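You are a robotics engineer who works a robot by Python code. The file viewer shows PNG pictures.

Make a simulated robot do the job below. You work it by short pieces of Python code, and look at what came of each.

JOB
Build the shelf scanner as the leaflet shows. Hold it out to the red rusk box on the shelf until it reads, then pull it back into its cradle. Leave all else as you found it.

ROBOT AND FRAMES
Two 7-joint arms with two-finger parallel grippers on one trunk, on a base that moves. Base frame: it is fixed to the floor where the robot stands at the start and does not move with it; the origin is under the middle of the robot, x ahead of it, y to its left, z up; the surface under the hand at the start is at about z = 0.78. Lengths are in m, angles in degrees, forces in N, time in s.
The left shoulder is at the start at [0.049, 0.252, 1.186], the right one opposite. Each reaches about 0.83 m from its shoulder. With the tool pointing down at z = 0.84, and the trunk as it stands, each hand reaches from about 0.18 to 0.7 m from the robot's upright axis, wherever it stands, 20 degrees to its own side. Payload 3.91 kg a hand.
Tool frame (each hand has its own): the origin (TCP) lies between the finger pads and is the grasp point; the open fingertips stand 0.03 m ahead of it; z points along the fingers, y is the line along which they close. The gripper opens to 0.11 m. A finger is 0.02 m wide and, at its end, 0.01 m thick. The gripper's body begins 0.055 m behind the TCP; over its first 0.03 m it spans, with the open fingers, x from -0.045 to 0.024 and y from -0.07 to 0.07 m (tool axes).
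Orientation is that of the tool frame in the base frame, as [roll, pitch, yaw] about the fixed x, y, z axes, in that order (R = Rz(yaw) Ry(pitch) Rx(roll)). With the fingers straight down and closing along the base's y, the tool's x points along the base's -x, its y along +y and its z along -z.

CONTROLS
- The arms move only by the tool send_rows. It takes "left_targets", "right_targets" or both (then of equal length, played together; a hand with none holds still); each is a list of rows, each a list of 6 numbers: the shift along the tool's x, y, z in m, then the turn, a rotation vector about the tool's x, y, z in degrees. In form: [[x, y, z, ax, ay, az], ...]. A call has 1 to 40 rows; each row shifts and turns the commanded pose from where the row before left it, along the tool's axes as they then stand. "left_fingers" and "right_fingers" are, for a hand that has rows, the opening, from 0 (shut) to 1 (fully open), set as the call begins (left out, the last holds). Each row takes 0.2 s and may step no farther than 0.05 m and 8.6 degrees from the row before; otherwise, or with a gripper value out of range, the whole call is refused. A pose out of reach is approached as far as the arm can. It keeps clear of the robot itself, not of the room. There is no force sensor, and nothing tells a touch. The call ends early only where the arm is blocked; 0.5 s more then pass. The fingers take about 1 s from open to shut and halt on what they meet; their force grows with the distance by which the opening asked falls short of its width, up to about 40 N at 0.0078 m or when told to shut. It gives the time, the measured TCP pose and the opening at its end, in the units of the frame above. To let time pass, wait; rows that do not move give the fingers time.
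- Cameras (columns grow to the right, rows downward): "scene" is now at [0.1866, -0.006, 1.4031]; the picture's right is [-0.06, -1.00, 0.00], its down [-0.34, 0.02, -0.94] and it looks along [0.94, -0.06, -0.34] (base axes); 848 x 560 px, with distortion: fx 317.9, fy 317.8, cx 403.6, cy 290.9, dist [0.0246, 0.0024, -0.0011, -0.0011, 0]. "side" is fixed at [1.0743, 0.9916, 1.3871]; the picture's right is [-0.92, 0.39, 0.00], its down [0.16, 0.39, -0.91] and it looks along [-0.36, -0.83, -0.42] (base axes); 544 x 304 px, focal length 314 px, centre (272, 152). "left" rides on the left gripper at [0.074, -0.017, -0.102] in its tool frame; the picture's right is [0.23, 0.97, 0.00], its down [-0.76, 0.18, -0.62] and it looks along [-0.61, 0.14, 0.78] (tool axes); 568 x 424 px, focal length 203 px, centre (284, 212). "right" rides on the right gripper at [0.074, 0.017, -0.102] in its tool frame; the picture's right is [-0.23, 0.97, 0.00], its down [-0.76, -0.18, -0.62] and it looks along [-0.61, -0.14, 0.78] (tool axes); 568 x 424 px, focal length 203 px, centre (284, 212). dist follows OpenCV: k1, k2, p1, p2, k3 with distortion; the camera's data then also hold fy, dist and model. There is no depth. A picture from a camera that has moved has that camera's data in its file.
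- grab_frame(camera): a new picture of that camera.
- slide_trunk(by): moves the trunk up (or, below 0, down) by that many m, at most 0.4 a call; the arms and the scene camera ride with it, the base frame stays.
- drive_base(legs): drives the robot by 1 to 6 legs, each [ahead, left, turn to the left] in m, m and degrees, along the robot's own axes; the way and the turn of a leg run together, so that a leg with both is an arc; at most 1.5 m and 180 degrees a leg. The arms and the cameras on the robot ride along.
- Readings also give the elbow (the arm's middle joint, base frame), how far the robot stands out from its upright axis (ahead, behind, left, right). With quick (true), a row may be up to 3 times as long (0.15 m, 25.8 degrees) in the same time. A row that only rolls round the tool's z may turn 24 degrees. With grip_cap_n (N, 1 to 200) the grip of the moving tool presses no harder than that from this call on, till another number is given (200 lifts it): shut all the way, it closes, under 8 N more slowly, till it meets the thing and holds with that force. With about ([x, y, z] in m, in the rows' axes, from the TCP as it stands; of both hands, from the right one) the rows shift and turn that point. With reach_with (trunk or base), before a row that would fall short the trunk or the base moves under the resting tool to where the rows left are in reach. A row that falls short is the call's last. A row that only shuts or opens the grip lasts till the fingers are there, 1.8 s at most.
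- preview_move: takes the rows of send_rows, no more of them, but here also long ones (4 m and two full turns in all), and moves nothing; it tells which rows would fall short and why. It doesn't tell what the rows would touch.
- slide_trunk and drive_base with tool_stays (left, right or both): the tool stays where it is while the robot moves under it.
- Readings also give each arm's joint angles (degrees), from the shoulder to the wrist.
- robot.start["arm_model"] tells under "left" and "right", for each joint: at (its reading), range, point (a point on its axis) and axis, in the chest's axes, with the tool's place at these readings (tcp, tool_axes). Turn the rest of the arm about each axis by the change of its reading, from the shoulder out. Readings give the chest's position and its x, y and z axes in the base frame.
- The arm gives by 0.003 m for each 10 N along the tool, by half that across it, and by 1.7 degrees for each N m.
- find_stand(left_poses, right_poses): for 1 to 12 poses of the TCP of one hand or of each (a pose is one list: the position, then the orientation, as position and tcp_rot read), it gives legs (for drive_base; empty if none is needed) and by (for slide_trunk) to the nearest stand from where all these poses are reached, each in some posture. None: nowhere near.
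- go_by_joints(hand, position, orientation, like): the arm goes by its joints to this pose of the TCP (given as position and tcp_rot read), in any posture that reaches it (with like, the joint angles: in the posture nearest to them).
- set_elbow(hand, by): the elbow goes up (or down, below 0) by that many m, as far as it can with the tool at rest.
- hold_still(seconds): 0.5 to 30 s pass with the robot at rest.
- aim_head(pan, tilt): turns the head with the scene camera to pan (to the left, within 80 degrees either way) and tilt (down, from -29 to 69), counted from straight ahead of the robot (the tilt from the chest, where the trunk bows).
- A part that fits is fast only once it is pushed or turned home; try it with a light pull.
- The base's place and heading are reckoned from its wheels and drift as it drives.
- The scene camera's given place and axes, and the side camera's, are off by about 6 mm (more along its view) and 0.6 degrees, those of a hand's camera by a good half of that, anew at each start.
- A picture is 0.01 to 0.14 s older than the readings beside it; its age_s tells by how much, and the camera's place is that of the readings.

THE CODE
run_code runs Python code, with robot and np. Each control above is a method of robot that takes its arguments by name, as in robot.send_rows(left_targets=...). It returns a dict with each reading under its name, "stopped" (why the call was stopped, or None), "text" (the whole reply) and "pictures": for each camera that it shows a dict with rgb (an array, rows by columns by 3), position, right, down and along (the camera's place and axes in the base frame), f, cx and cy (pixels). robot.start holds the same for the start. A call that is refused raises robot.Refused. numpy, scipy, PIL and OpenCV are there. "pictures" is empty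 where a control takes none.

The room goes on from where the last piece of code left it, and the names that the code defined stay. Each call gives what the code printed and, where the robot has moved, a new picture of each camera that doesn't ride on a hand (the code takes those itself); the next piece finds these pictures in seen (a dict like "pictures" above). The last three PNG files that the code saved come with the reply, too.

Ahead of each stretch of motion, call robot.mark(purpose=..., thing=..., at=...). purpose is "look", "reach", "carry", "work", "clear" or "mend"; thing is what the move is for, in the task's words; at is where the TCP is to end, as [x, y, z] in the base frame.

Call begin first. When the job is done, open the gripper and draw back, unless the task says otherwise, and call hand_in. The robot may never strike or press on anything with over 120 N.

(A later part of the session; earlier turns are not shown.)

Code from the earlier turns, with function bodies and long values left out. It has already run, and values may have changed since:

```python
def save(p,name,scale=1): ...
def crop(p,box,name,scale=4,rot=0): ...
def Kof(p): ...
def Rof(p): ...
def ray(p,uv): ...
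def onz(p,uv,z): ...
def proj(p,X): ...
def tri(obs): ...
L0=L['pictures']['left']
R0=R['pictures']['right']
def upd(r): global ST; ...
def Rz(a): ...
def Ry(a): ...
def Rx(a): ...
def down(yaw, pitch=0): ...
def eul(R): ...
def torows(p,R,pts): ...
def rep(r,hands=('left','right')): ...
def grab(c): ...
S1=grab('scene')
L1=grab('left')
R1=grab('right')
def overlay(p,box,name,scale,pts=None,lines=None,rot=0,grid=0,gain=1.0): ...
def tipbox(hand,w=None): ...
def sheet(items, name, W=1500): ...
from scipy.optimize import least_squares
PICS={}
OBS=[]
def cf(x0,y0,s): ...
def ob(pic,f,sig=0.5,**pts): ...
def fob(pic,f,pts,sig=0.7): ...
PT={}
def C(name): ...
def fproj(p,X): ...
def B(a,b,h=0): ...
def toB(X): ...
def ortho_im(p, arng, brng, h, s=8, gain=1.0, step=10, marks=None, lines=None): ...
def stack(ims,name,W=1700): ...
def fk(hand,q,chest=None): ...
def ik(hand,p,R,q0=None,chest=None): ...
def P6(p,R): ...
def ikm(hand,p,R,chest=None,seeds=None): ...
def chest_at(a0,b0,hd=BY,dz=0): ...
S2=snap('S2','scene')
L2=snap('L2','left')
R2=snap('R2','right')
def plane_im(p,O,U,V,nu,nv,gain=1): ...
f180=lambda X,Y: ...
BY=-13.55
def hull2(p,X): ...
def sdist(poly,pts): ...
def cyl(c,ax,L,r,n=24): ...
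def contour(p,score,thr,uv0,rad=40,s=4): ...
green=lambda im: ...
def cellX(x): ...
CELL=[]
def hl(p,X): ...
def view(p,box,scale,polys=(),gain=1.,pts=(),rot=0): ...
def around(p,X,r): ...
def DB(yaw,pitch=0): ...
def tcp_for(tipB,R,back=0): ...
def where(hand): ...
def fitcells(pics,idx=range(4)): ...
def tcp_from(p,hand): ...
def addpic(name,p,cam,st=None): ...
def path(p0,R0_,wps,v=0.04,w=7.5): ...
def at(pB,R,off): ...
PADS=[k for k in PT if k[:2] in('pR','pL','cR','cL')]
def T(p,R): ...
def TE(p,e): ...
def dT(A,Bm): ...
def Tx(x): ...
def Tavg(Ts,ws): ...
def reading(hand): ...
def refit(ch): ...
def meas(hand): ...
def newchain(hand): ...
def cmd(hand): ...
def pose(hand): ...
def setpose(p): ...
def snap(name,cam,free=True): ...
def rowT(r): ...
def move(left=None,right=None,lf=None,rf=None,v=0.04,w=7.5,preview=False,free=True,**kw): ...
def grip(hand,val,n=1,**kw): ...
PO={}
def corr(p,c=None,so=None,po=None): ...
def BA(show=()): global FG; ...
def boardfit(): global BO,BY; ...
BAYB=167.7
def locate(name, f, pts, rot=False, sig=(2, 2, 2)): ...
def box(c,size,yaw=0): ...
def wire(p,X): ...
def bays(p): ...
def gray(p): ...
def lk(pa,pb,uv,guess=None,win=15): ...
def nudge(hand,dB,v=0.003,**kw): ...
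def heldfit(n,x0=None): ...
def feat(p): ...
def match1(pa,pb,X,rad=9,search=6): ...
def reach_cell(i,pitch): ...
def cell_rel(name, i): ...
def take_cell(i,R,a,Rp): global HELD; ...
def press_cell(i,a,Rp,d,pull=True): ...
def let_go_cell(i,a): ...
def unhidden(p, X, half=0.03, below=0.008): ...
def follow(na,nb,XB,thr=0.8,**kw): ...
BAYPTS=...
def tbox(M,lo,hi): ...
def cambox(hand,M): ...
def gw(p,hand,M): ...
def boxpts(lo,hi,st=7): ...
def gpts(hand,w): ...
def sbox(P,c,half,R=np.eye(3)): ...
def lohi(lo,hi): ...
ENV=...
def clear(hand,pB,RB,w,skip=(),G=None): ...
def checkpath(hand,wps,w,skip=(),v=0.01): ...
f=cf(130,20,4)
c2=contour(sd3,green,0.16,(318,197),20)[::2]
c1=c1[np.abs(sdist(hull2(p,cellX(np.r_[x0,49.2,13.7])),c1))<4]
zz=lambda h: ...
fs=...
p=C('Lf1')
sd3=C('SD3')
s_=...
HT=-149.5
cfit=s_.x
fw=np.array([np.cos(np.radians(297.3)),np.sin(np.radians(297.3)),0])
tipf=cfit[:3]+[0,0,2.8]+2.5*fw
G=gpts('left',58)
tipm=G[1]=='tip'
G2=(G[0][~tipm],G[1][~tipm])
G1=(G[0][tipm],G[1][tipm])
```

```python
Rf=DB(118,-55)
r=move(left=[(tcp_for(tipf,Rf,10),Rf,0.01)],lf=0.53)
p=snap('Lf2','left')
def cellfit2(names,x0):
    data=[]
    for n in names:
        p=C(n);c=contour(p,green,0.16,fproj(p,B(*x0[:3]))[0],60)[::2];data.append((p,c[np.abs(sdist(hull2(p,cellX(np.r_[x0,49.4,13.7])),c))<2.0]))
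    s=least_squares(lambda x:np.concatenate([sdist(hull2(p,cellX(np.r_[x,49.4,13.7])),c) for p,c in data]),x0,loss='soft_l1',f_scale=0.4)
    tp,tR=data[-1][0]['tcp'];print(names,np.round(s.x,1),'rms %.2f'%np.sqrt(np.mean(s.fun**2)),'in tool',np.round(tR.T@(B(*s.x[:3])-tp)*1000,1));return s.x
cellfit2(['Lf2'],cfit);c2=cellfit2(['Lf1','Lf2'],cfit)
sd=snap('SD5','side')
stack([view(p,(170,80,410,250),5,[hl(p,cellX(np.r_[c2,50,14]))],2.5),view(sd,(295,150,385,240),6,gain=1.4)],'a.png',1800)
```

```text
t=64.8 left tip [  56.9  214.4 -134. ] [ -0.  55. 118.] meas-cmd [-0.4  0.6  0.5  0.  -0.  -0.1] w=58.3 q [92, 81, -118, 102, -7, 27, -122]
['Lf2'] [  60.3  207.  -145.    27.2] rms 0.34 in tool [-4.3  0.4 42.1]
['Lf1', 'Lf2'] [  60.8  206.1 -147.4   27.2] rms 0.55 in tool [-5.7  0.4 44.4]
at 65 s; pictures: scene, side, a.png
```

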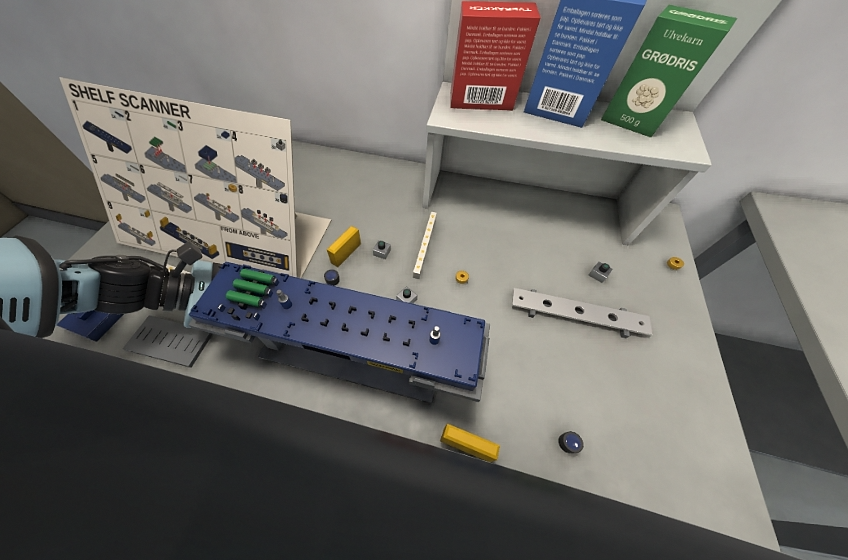

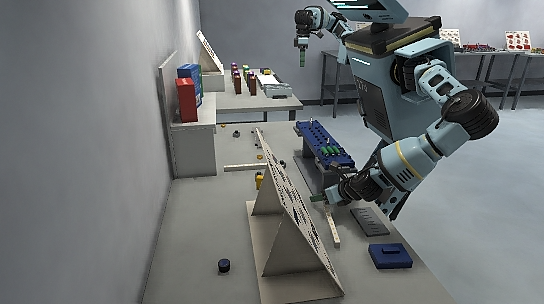

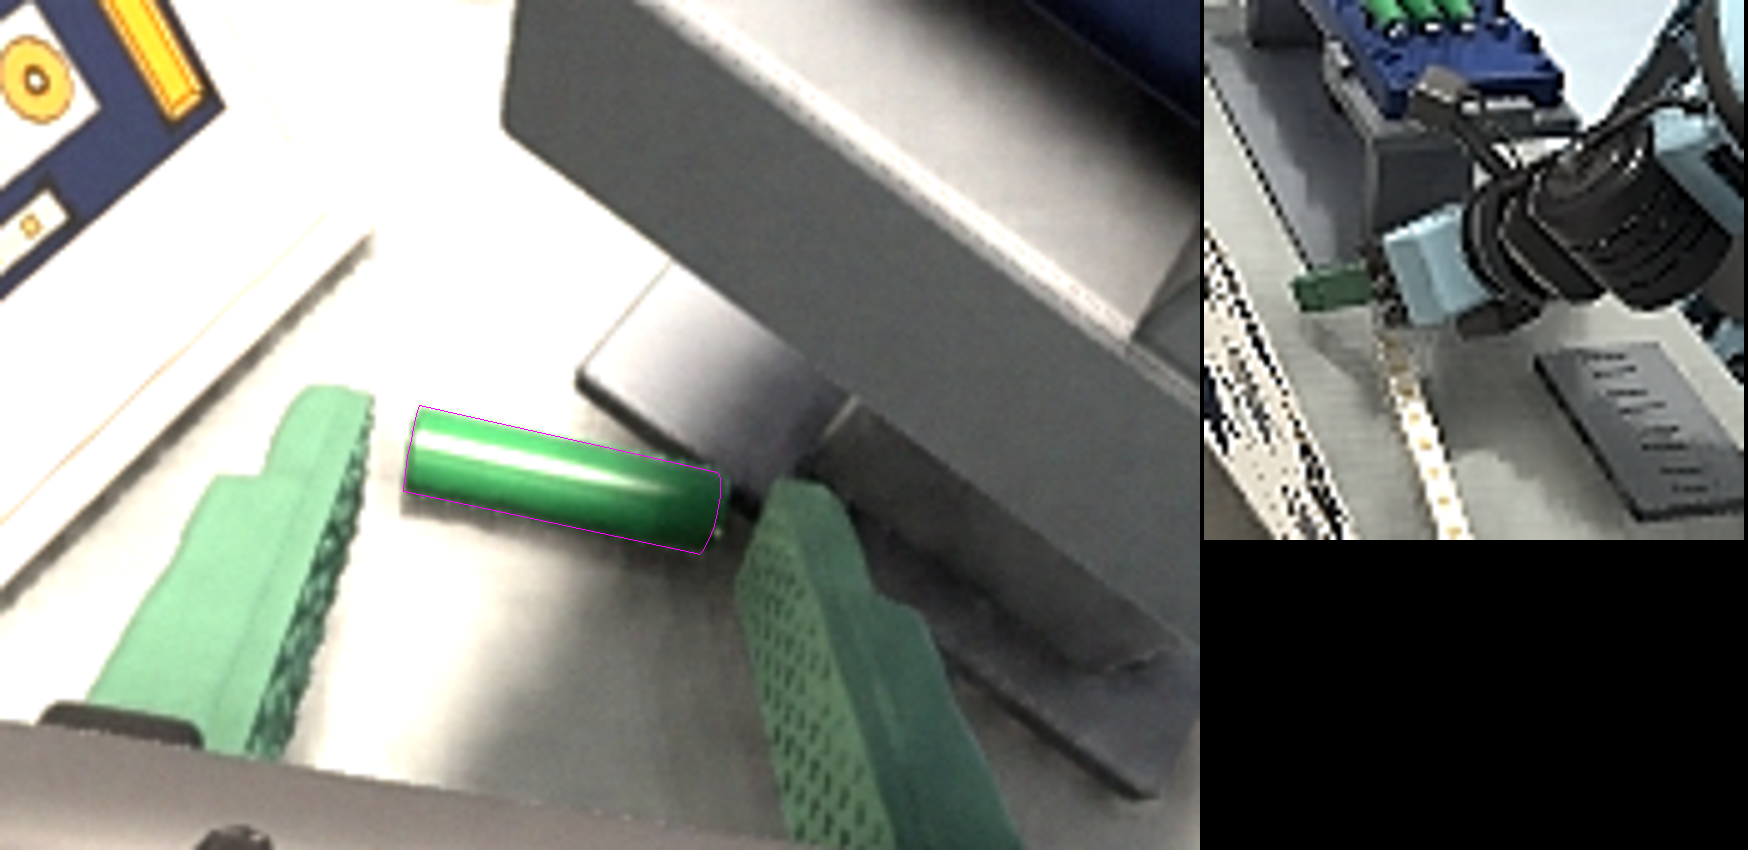

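```python
p0,R0_=pose('left')
r=move(left=[(p0+R0_@np.array([0,0.0004,0.0128]),R0_,0.005)],free=False)
p=snap('Lf3','left')
c3=cellfit2(['Lf3'],np.array([60.3,207.5,-144.5,27.2]))
stack([view(p,(190,110,390,240),5,[hl(p,cellX(np.r_[c3,50,14]))],2.0),view(C('Lc1'),(190,110,390,240),5,gain=2.0)],'a.png',1100)
cellfit2(['Lc1'],np.r_[CELL[1][:4]]);cellfit2(['Lc2'],np.r_[CELL[2][:4]]);cellfit2(['Lc3'],np.r_[CELL[3][:4]]);cellfit2(['L4'],np.r_[CELL[0][:4]])
```

```text
t=65.7 left tip [  61.5  205.  -141.4] [ -0.  55. 118.] meas-cmd [-0.3  3.6  3.7 -0.1  0.  -0.2] w=57.6 q [91, 80, -117, 101, -6, 27, -122]
['Lf3'] [  60.7  205.8 -145.6   26.8] rms 0.38 in tool [-4.4  0.6 31.7]
['Lc1'] [ -57.2  345.6 -132.5   -0.2] rms 0.25 in tool [-0.   0.  32.1]
['Lc2'] [ -58.8  376.8 -131.2    0.1] rms 0.21 in tool [ 0.4  0.4 31.3]
['Lc3'] [ -55.5  409.  -133.5    0.1] rms 0.24 in tool [ 0.2  1.  34.5]
['L4'] [ -59.   313.3 -133.3   -0. ] rms 0.22 in tool [-0.6  0.5 32.6]
at 66 s; pictures: scene, side, a.png
```

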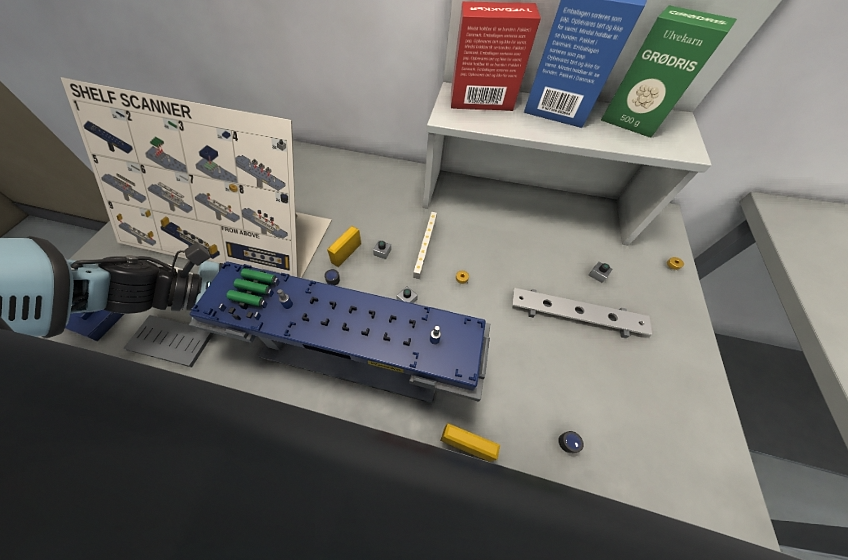

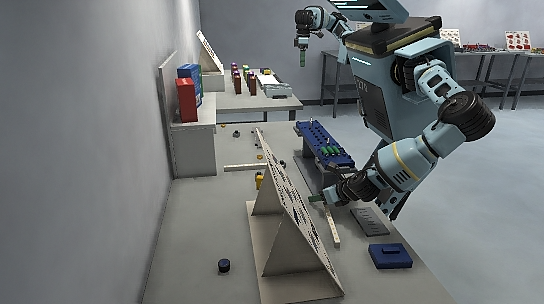

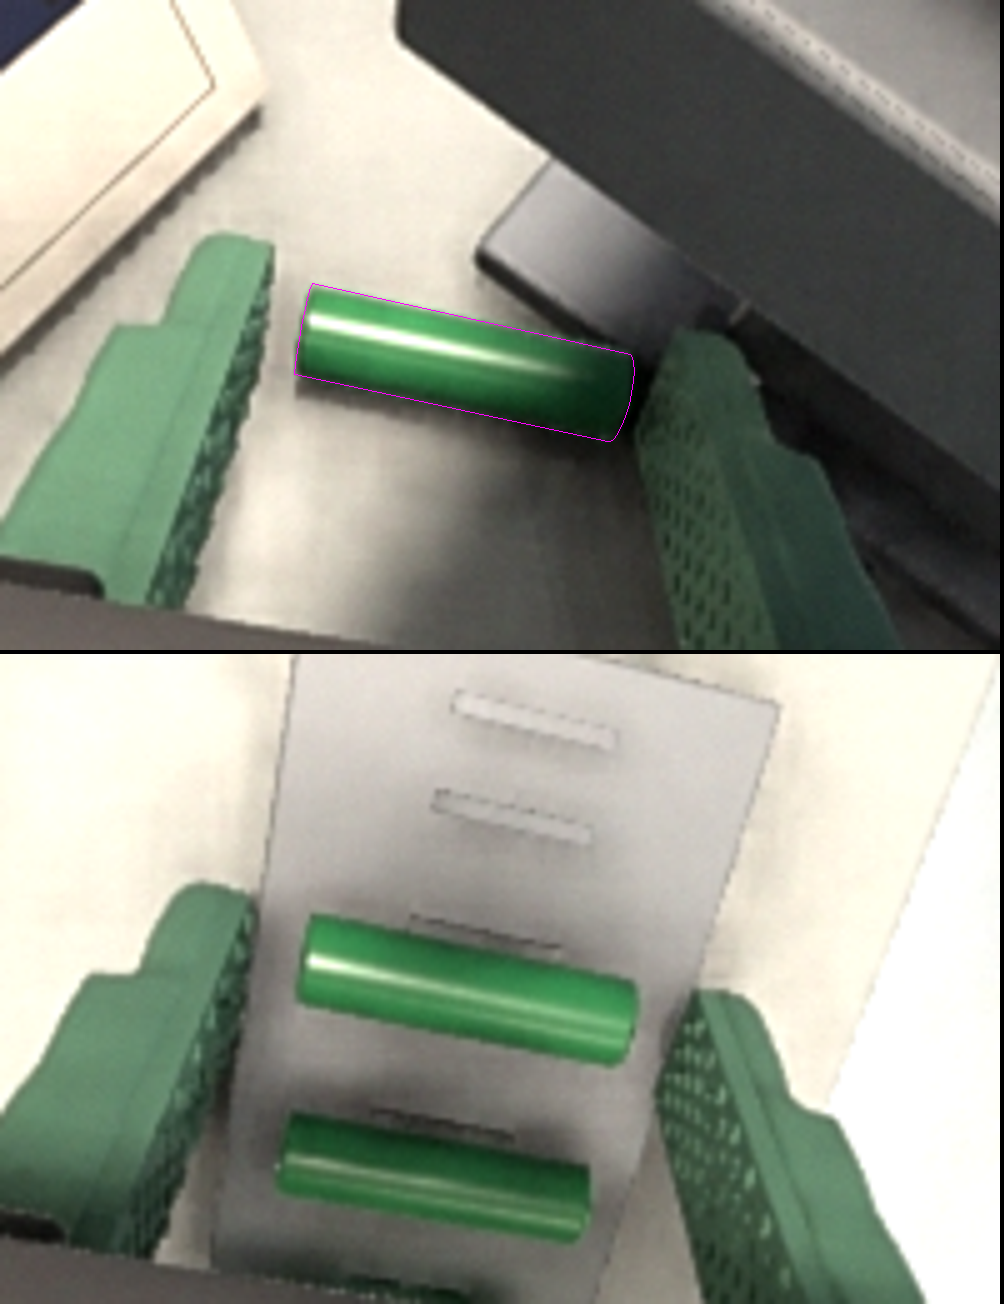

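```python
p0,R0_=pose('left')
r=move(left=[(p0+R0_@np.array([0,0,-0.001]),R0_,0.005)]+[(p0+R0_@np.array([0,0,-0.001]),R0_)]*3,lf=0.0,free=False)
if 0.047<r['left_grip_width']<0.051:
    p0,R0_=pose('left')
    r=move(left=[(p0-R0_[:,2]*0.012+[0,0,0.002],R0_,0.006),(p0-R0_[:,2]*0.05,R0_,0.015)])
p=snap('Lf4','left');tp,tR=p['tcp']
view(p,(190,110,390,240),5,[hl(p,cyl(tp+tR@np.array([-0.0035,0,0.029]),tR[:,1],0.05,0.007))],2.0).save('a.png')
```

```text
t=66.8 left tip [  61.1  205.7 -140.8] [ -0.  55. 118.] meas-cmd [ 0.9  2.   1.5 -0.2  0.1 -0.3] w=48.7 q [91, 80, -117, 101, -5, 27, -123]
t=68.5 left tip [  41.9  241.9 -112.1] [ -0.  55. 118.] meas-cmd [ 1.2  0.9  0.3 -0.1 -0.  -0. ] w=48.7 q [94, 87, -117, 103, -13, 32, -116]
at 68 s; pictures: scene, side, a.png
```

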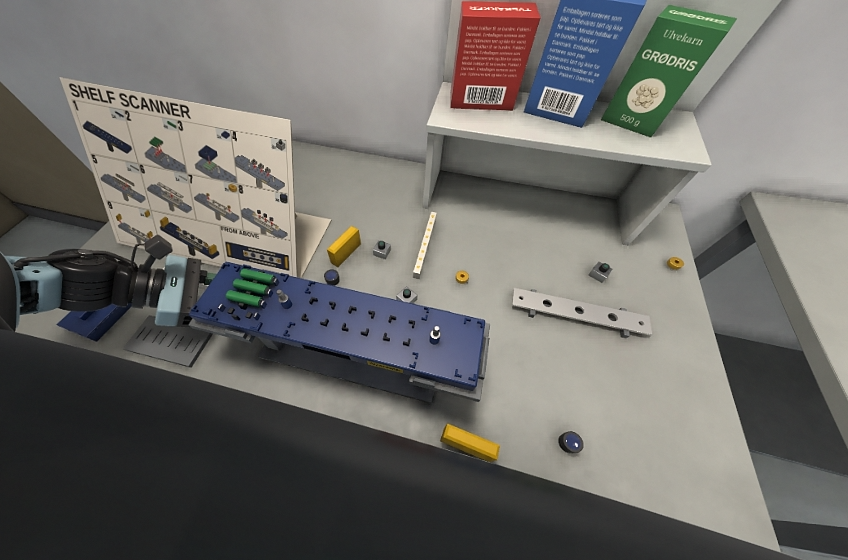

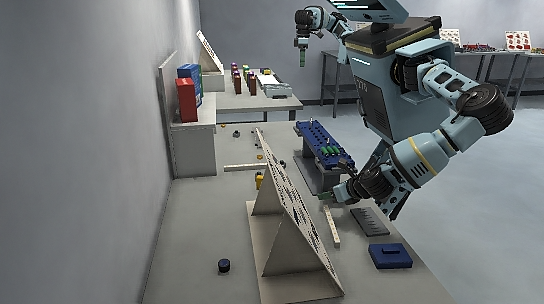

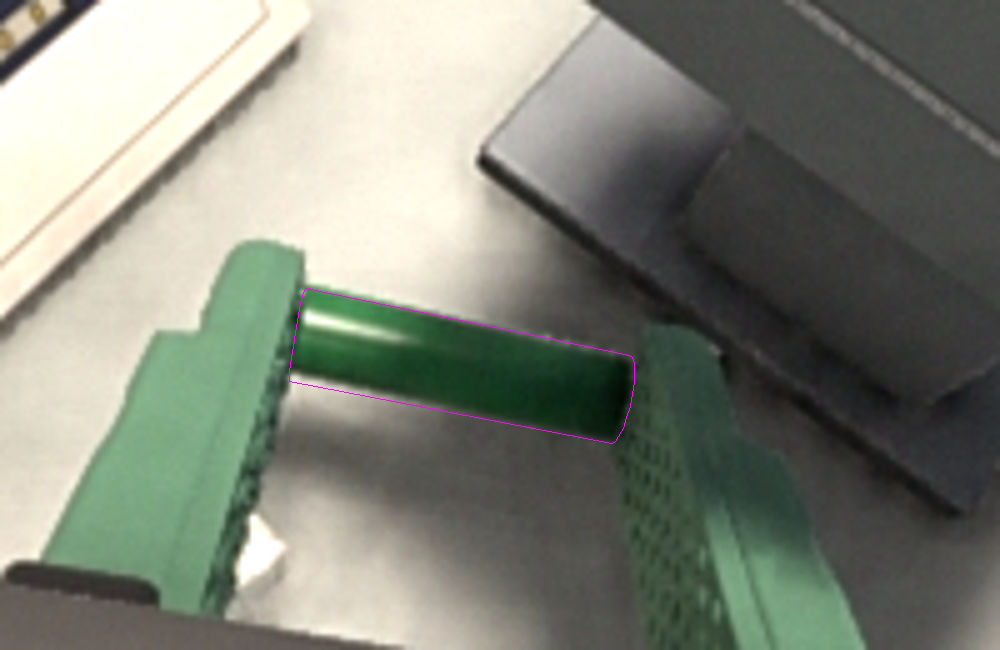

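```python
HELD=np.array([-0.0033,0,0.0296]);Rp=DB(0)
wl=[(tcp_for(tipf,Rf,105),Rf,0.03),(at((0,320,-45),Rf,HELD),Rf),(at((-20,300,42),DB(65,-25),HELD),DB(65,-25)),(at((-32,190,46),DB(6),HELD),DB(6)),(at((-32,BAYB,34),Rp,HELD),Rp,0.025),(at((-32,BAYB,21),Rp,HELD),Rp,0.012)]
checkpath('left',wl,49)
robot.mark(purpose='carry',thing='cell 4',at=at((-30,BAYB,10),Rp,HELD).tolist())
r=move(left=wl)
for a_,b_ in[(['L6'],'L8'),(['L6','L8'],'Lh1'),(['Lh1'],'Lp1'),(['L6','L8','Lh1','Lp1'],'Lh2')]: follow(a_,b_,BAYPTS,0.75)
snap('Lh3b','left');d=follow(['L6','L8','Lh1','Lp1','Lh2'],'Lh3b',BAYPTS,0.72);p=C('Lh3b');tp,tR=p['tcp']
view(p,(180,100,390,240),6,[hl(p,cyl(tp+tR@HELD,tR[:,1],0.05,0.007))],2.6,pts=fproj(p,[PT[k] for k in PADS+['postL']])).save('a.png')
```

```text
least room 2.6 cells tip row 25 of 26 [20, 32, 32, 40, 41, 41, 42, 44, 47, 48, 51, 54, 54, 48, 42, 38, 36, 30, 26, 26, 27, 26, 21, 15, 9, 2]
t=74.4 left tip [-35.3 167.7  21.7] [ 0.  0. -0.] meas-cmd [ 0.4 -0.3  1.1  0.1  0.1 -0.4] w=48.7 q [102, 75, -83, 142, -93, 91, -114]
29 pts seen tip [ 30.4 167.7  13. ] true-cmd [65.68  0.06 -8.63 -0.13 -0.09  0.08] rms 0.22
19 pts seen tip [ 10.6 168.3  21.9] true-cmd [45.91  0.51  0.28  0.12  0.06 -0.07] rms 0.35
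23 pts seen tip [ 10.7 167.4  12.9] true-cmd [45.93 -0.42 -8.78  0.29 -0.12 -0.04] rms 0.24
12 pts seen tip [ -8.5 166.8  22.8] true-cmd [26.84 -0.88  1.18  0.04  0.01 -0.13] rms 0.24
5 pts seen tip [-32.3 166.8  21.6] true-cmd [ 2.97 -0.87 -0.1   0.03  0.03 -0.17] rms 0.19
at 74 s; pictures: scene, side, a.png
```

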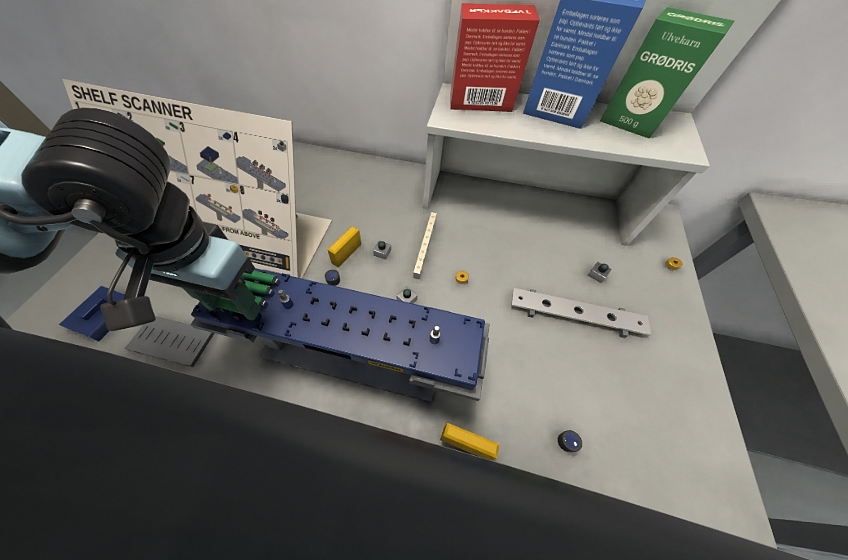

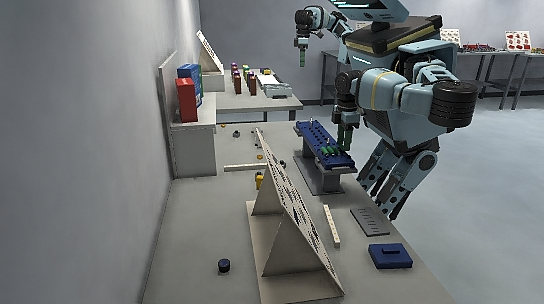

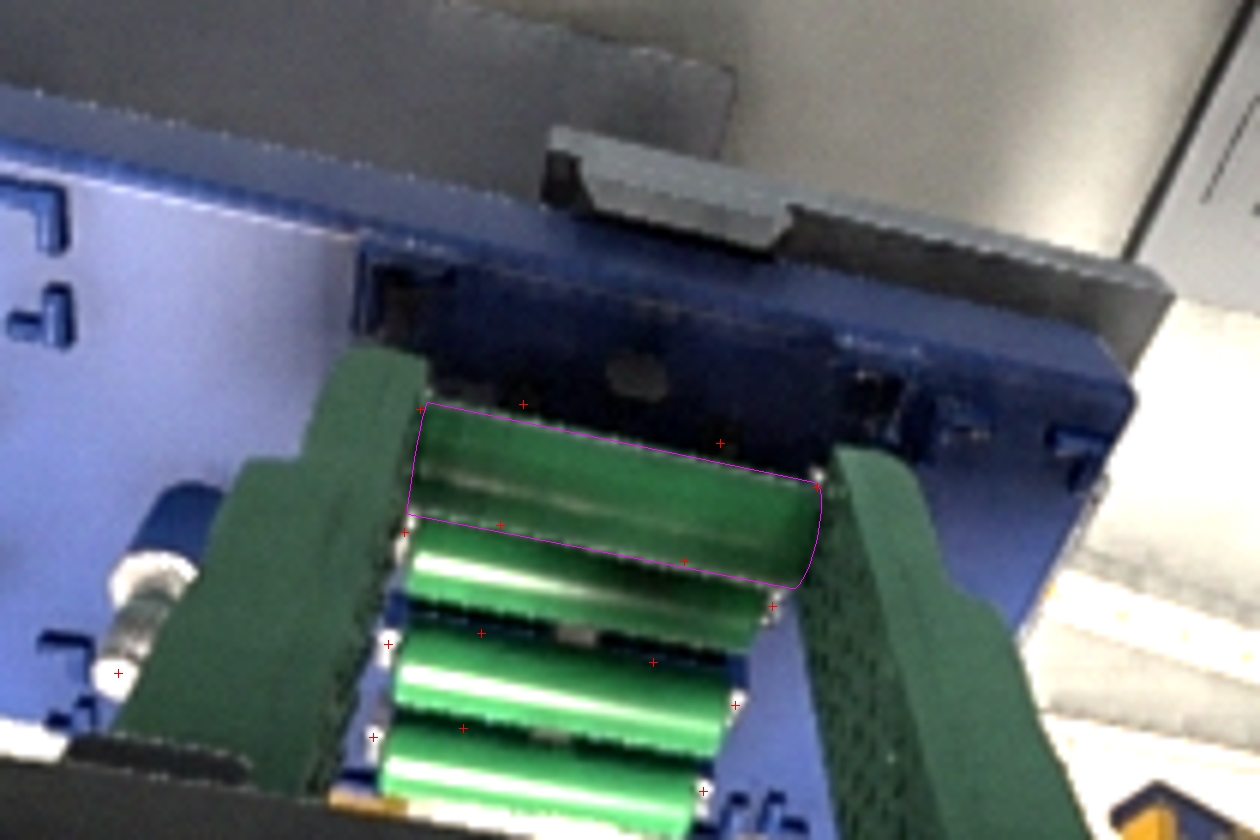

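```python
PICS['Lh3old']=PICS['Lh3'];PICS['Lh3old']['name']='Lh3old';PO['Lh3old']=PO['Lh3']
OBS[:]=[(('Lh3old',)+o[1:] if o[0]=='Lh3' else o) for o in OBS]
PICS['Lh3']=dict(PICS['Lh3b'],name='Lh3');PO['Lh3']=PO['Lh3b']
press_cell(3,-30,DB(0),d)
```

```text
t=75.7 left tip [-36.3 168.6   1.2] [-0.  0. -0.] meas-cmd [ 0.7  0.1  9.8 -0.  -0.5 -0.3] w=48.7 q [100, 76, -84, 142, -96, 89, -114]
5 pts seen tip [-32.3 168.3  10.6] true-cmd [ 3.67 -0.31  9.43 -0.02 -0.54 -0.25] rms 0.11
axis pressed [-29.  168.2  10.1]
t=76.5 left tip [-36.3 168.6  13.9] [-0.  0. -0.] meas-cmd [-0.3 -1.5 -0.4  0.1  0.1 -0.3] w=48.7 q [100, 76, -83, 142, -95, 90, -114]
4 pts seen tip [-33.5 167.9  13.7] true-cmd [ 2.83 -0.75 -0.19  0.09  0.08 -0.28] rms 0.07
axis pulled [-30.2 167.9  13.1]
at 77 s; pictures: scene, side, a.png
```

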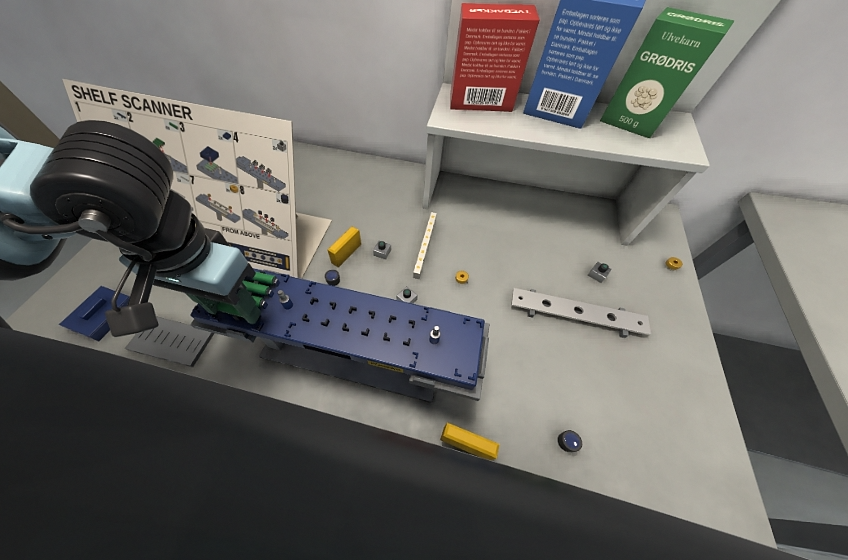

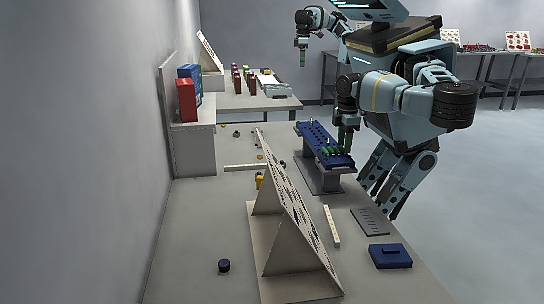

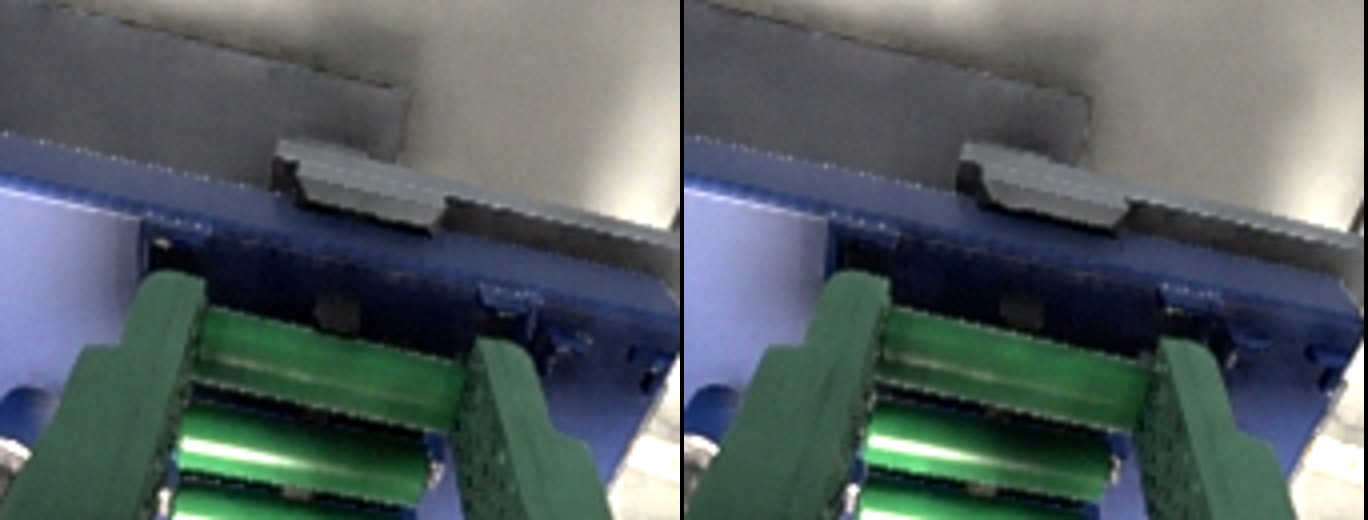

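```python
robot.mark(purpose='work',thing='cell 4',at=at((-30,BAYB,10),DB(0),[-0.003,0,0.032]).tolist())
nudge('left',(0,0,-3.0),0.005,free=False);grip('left',0.49)
nudge('left',(0,0,2.8),0.005,free=False)
snap('Lr3','left');follow(['Lp3'],'Lr3',BAYPTS,0.7)
r=grip('left',0.0)
nudge('left',(0,0,-11),0.004,free=False)
snap('Lp3b','left',False);follow(['Lp3'],'Lp3b',BAYPTS,0.7)
nudge('left',(0,0,13),0.007,free=False)
snap('Lq3b','left',False);follow(['Lp3b'],'Lq3b',BAYPTS,0.7)
stack([view(C(n),(200,110,370,230),3.2,gain=2.4) for n in('Lr3','Lp3b','Lq3b')],'a.png')
```

```text
t=77.0 left tip [-36.3 168.6  10.9] [-0.  0. -0.] meas-cmd [ 1.2  0.2  1.7  0.1 -0.  -0.3] w=48.7 q [100, 75, -83, 142, -96, 89, -114]
t=77.6 left grip w=53.4 meas-cmd [ 0.   0.9  0.4  0.  -0.  -0.4] None
t=78.1 left tip [-36.3 168.6  13.7] [-0.  0. -0.] meas-cmd [-1.1 -0.5 -0.3  0.1 -0.1 -0.3] w=53.5 q [100, 76, -83, 142, -95, 90, -114]
5 pts seen tip [-33.8 167.1  12.8] true-cmd [ 2.46 -1.46 -0.91  0.02 -0.04 -0.12] rms 0.08
t=79.1 left grip w=49.0 meas-cmd [-1.2 -0.5 -0.2  0.1 -0.2 -0.4] None
t=80.0 left tip [-36.3 168.6   2.7] [-0.  0. -0.] meas-cmd [ 0.  -0.9  9.2  0.1 -0.6 -0.5] w=48.7 q [99, 76, -83, 142, -96, 89, -114]
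5 pts seen tip [-33.7 167.2  10.8] true-cmd [ 2.29 -1.39  8.08  0.06 -0.64 -0.43] rms 0.08
t=80.8 left tip [-36.3 168.6  15.7] [-0.  0. -0.] meas-cmd [ 0.9 -0.7  0.2  0.  -0.1 -0.4] w=48.8 q [100, 76, -82, 142, -95, 90, -114]
5 pts seen tip [-33.  167.6  15. ] true-cmd [ 3.18 -0.94 -0.74 -0.03 -0.11 -0.26] rms 0.19
at 81 s; pictures: scene, side, a.png
```

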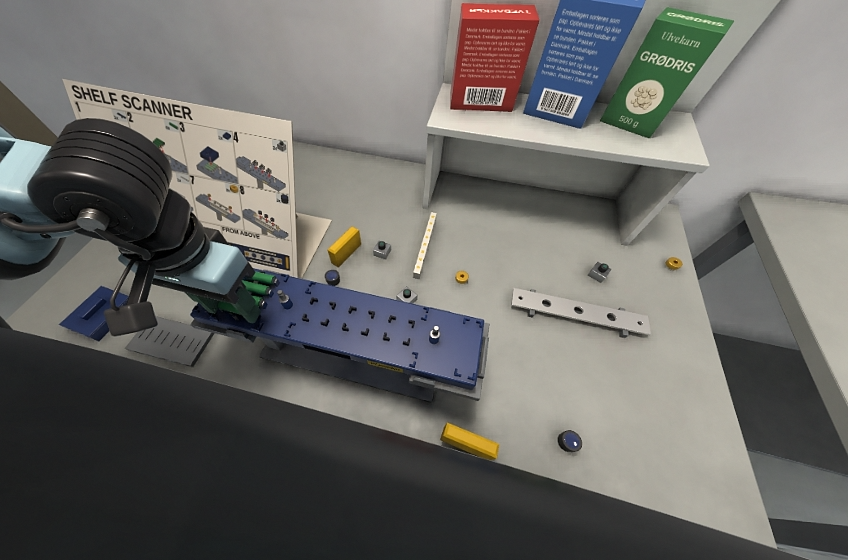

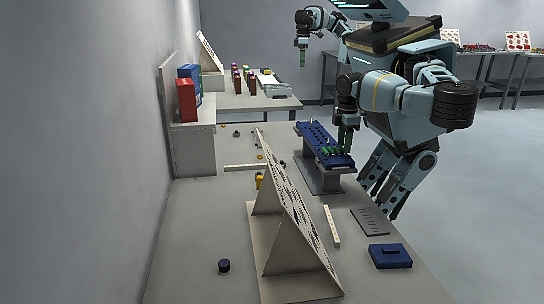

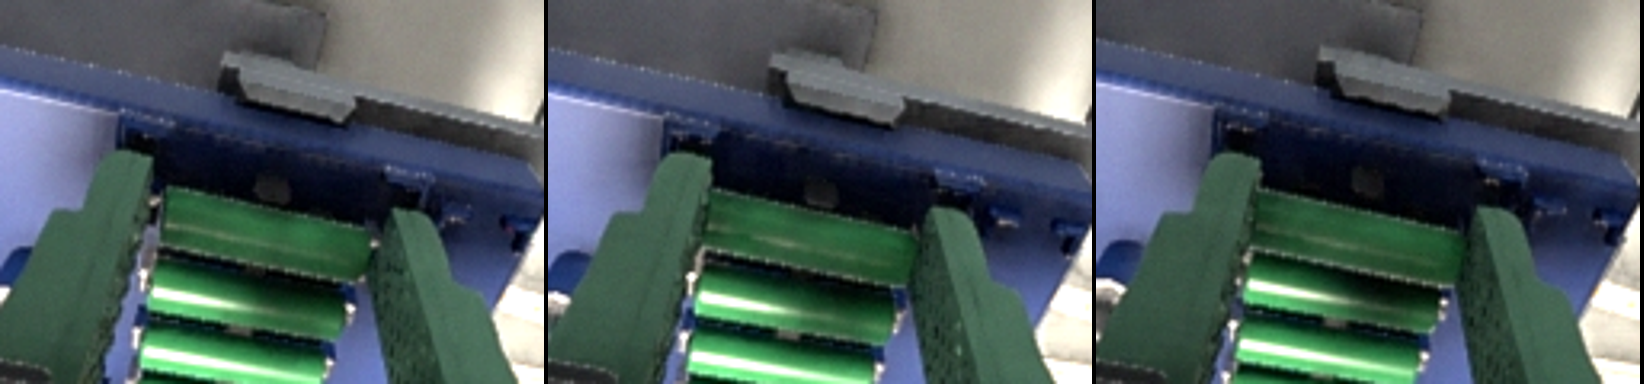

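```python
ims=[]
for n in('Lr3','Lp3','Lp3b'):
    p=C(n);ims.append(view(p,(225,150,335,240),7,[hl(p,cyl(B(a,BAYB,10),Rz(BY)@[0,1,0],0.05,0.007)) for a in(-30,-10,10)],2.4))
p=C('Lp1');ims.append(view(p,(225,140,335,230),7,[hl(p,cyl(B(a,BAYB,10),Rz(BY)@[0,1,0],0.05,0.007)) for a in(10,30)],2.4))
stack(ims,'a.png')
```

```text
at 81 s; pictures: a.png
```

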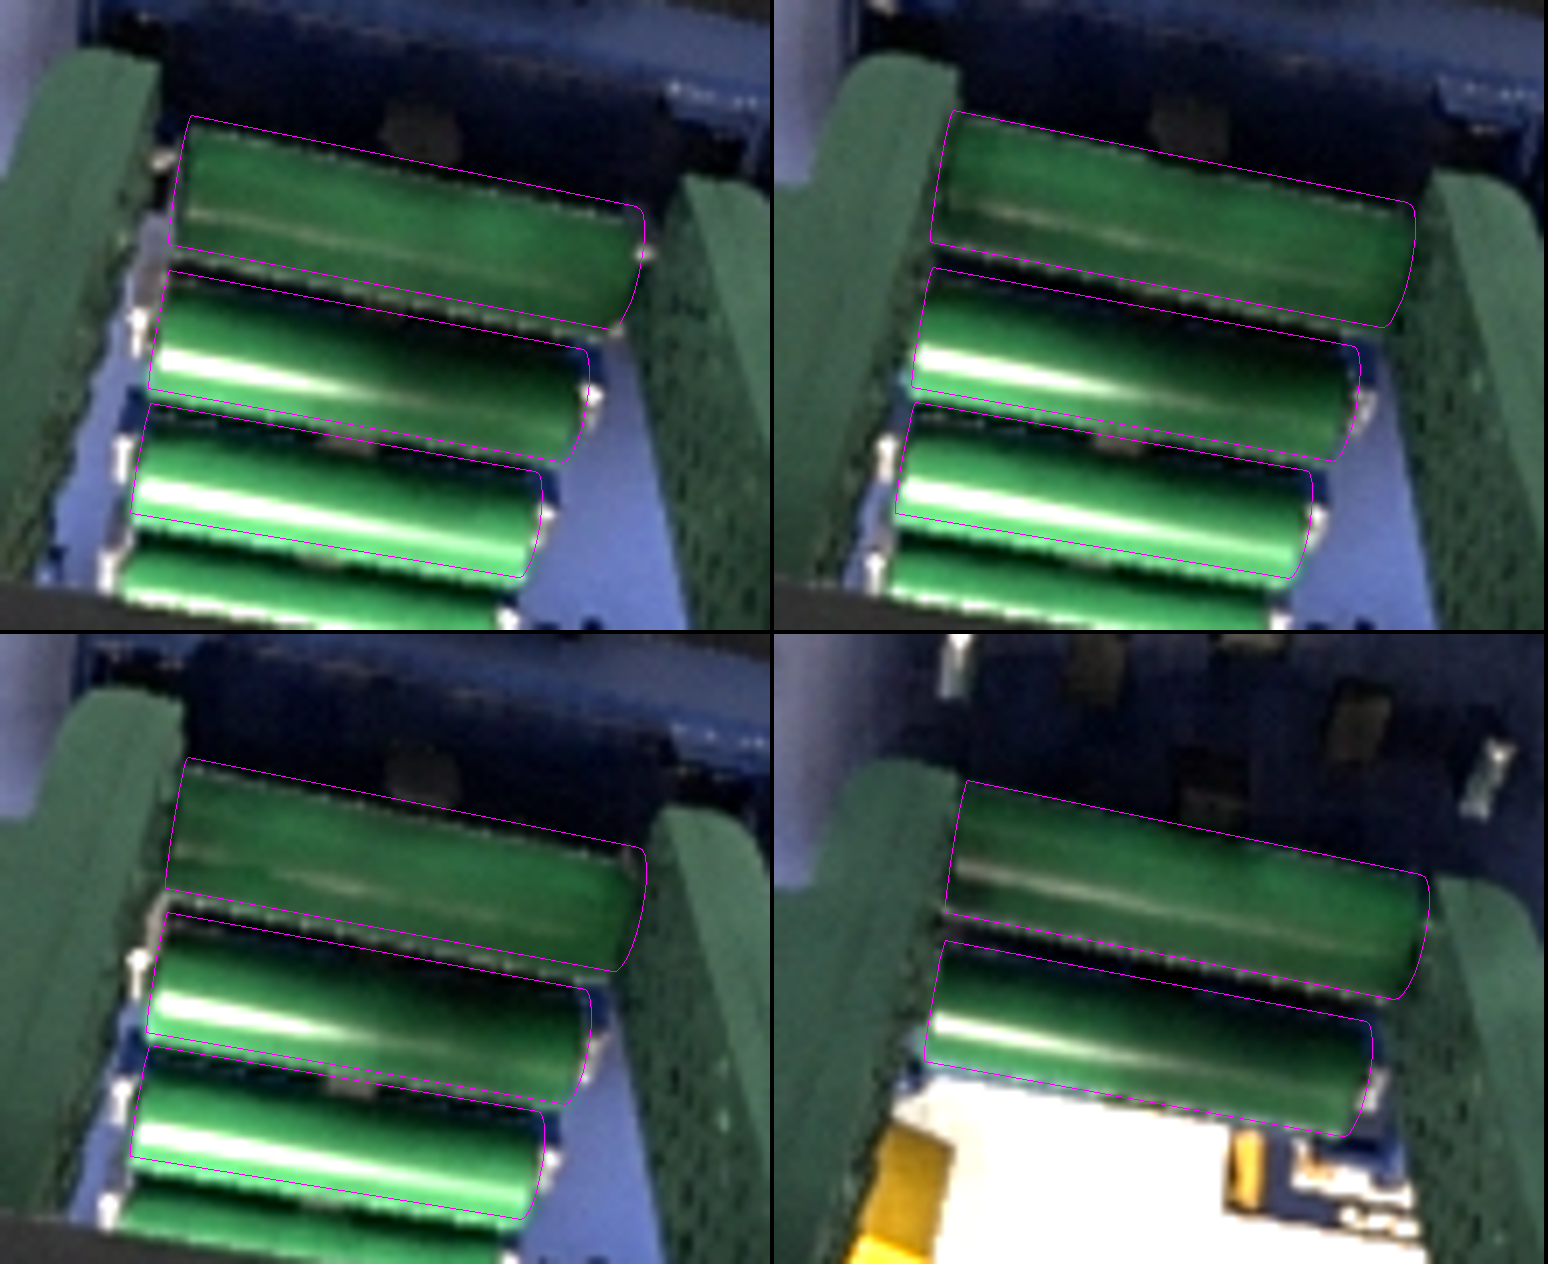

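```python
robot.mark(purpose='work',thing='cell 4',at=tcp_for((-30,BAYB,18),DB(0)).tolist())
nudge('left',(0,0,-4.0),0.005,free=False);grip('left',0.5)
dd=np.array([3.0,-0.9,-0.5])
move(left=[(tcp_for(np.array([-30,BAYB,23])-dd,DB(0)),DB(0),0.006)])
snap('Ls0','left');follow(['Lp3','Lh3'],'Ls0',BAYPTS,0.7)
grip('left',0.22)
move(left=[(tcp_for(np.array([-30,BAYB,7.5])-dd,DB(0)),DB(0),0.004)],free=False)
snap('Ls1','left',False);follow(['Ls0','Lh3'],'Ls1',BAYPTS,0.7)
move(left=[(tcp_for(np.array([-30,BAYB,23])-dd,DB(0)),DB(0),0.008)])
grip('left',0.5)
snap('Ls2','left');follow(['Ls0'],'Ls2',BAYPTS,0.7)
stack([view(C(n),(225,130,335,230),5,[hl(C(n),cyl(B(a,BAYB,10),Rz(BY)@[0,1,0],0.05,0.007)) for a in(-30,-10,10)],2.4) for n in('Ls0','Ls1','Ls2')],'a.png')
```

```text
t=81.4 left tip [-36.3 168.6  11.7] [-0.  0. -0.] meas-cmd [-0.3  0.1  1.   0.  -0.1 -0.3] w=48.8 q [104, 76, -87, 142, -95, 89, -113]
t=81.9 left grip w=54.9 meas-cmd [-0.3  0.3  1.1  0.  -0.1 -0.3] None
t=83.0 left tip [-33.1 168.6  23.5] [-0. -0. -0.] meas-cmd [-1.  -0.5  0.6 -0.  -0.1 -0.3] w=54.9 q [106, 76, -86, 142, -92, 90, -114]
8 pts seen tip [-31.1 167.1  22.4] true-cmd [ 1.93 -1.44 -1.11  0.01 -0.04 -0.17] rms 0.41
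t=83.5 left grip w=24.0 meas-cmd [ 0.9  0.4  1.  -0.  -0.1 -0.3] None
t=84.6 left tip [-33.  168.6   8. ] [-0.  0.  0.] meas-cmd [-0.  -1.2  9.8  0.1 -0.6 -0.2] w=24.0 q [104, 76, -86, 142, -94, 89, -114]
7 pts seen tip [-30.5 167.3  17.3] true-cmd [ 2.17 -1.33  9.26  0.08 -0.58 -0.18] rms 0.14
t=85.5 left tip [-33.  168.6  23.5] [ 0. -0. -0.] meas-cmd [ 0.3  0.1 -0.1  0.  -0.1 -0.3] w=24.0 q [105, 76, -85, 142, -93, 90, -114]
t=86.0 left grip w=54.8 meas-cmd [ 0.5  0.1  0.1  0.  -0.1 -0.2] None
8 pts seen tip [-30.6 167.9  22.2] true-cmd [ 2.38 -0.76 -1.28  0.02 -0.02 -0.12] rms 0.1
at 86 s; pictures: scene, side, a.png
```

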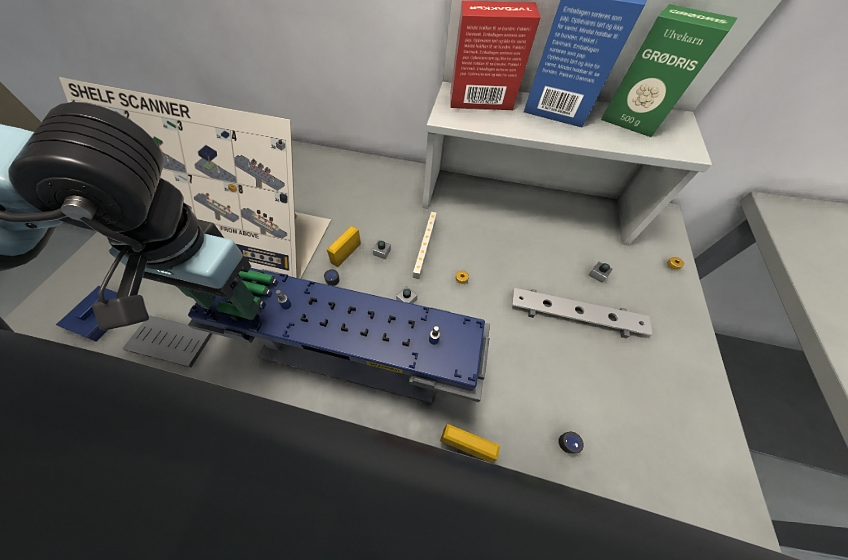

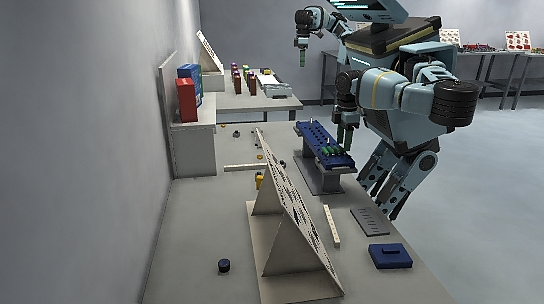

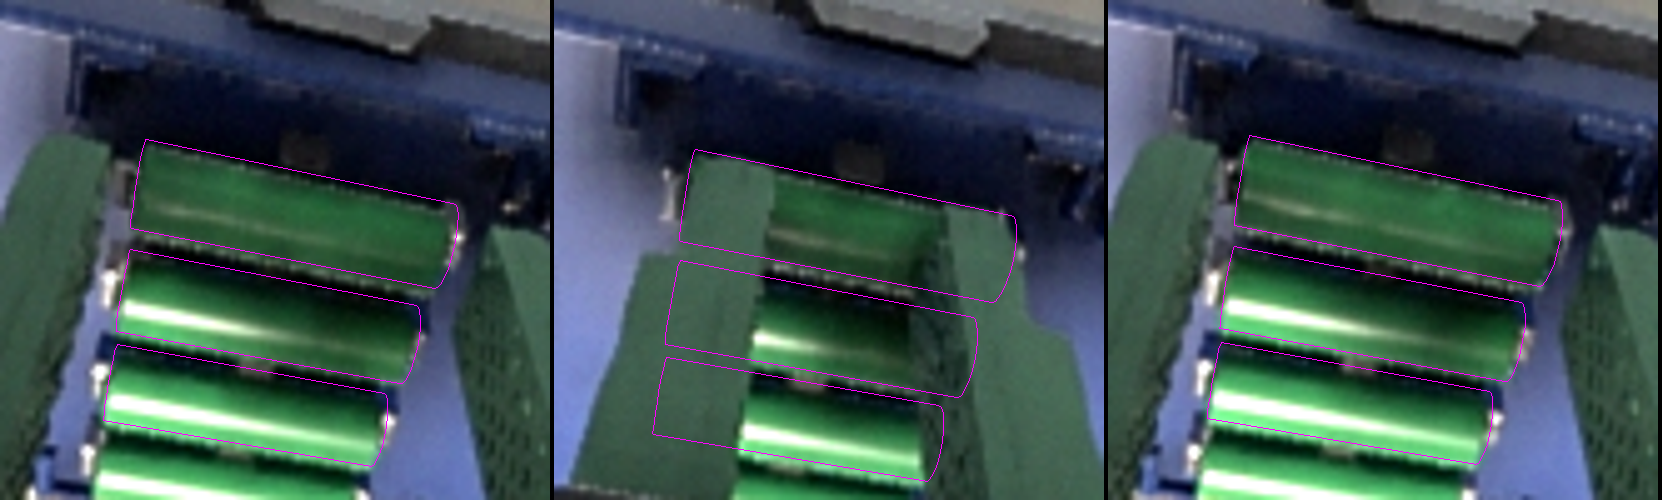

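```python
dd=np.array([2.4,-0.8,-0.5])
move(left=[(tcp_for(np.array([-30,BAYB,11.8])-dd,DB(0)),DB(0),0.006)])
grip('left',0.0)
snap('Ls3','left',False);follow(['Lp3','Lp3b'],'Ls3',BAYPTS,0.7)
nudge('left',(0,0,3.5),0.007,free=False)
snap('Ls4','left',False);follow(['Ls3'],'Ls4',BAYPTS,0.7)
stack([view(C(n),(200,110,370,230),4,gain=2.4) for n in('Ls3','Ls4')],'a.png')
```

```text
t=86.7 left tip [-32.4 168.5  12.3] [ 0. -0. -0.] meas-cmd [ 0.   0.2  0.4  0.1 -0.1 -0.2] w=54.8 q [103, 76, -86, 142, -95, 89, -114]
t=87.7 left grip w=48.9 meas-cmd [-0.2  0.6 -0.  -0.  -0.1  0.2] None
5 pts seen tip [-30.6 168.4  11.6] true-cmd [ 1.79 -0.05 -0.74 -0.04 -0.1   0.27] rms 0.07
t=88.3 left tip [-32.4 168.5  15.8] [ 0. -0. -0.] meas-cmd [-0.8  0.3 -1.5  0.  -0.   0.2] w=48.9 q [104, 76, -86, 142, -94, 89, -114]
5 pts seen tip [-30.8 168.2  13.9] true-cmd [ 1.61 -0.32 -1.95 -0.02 -0.05  0.24] rms 0.15
at 88 s; pictures: scene, side, a.png
```

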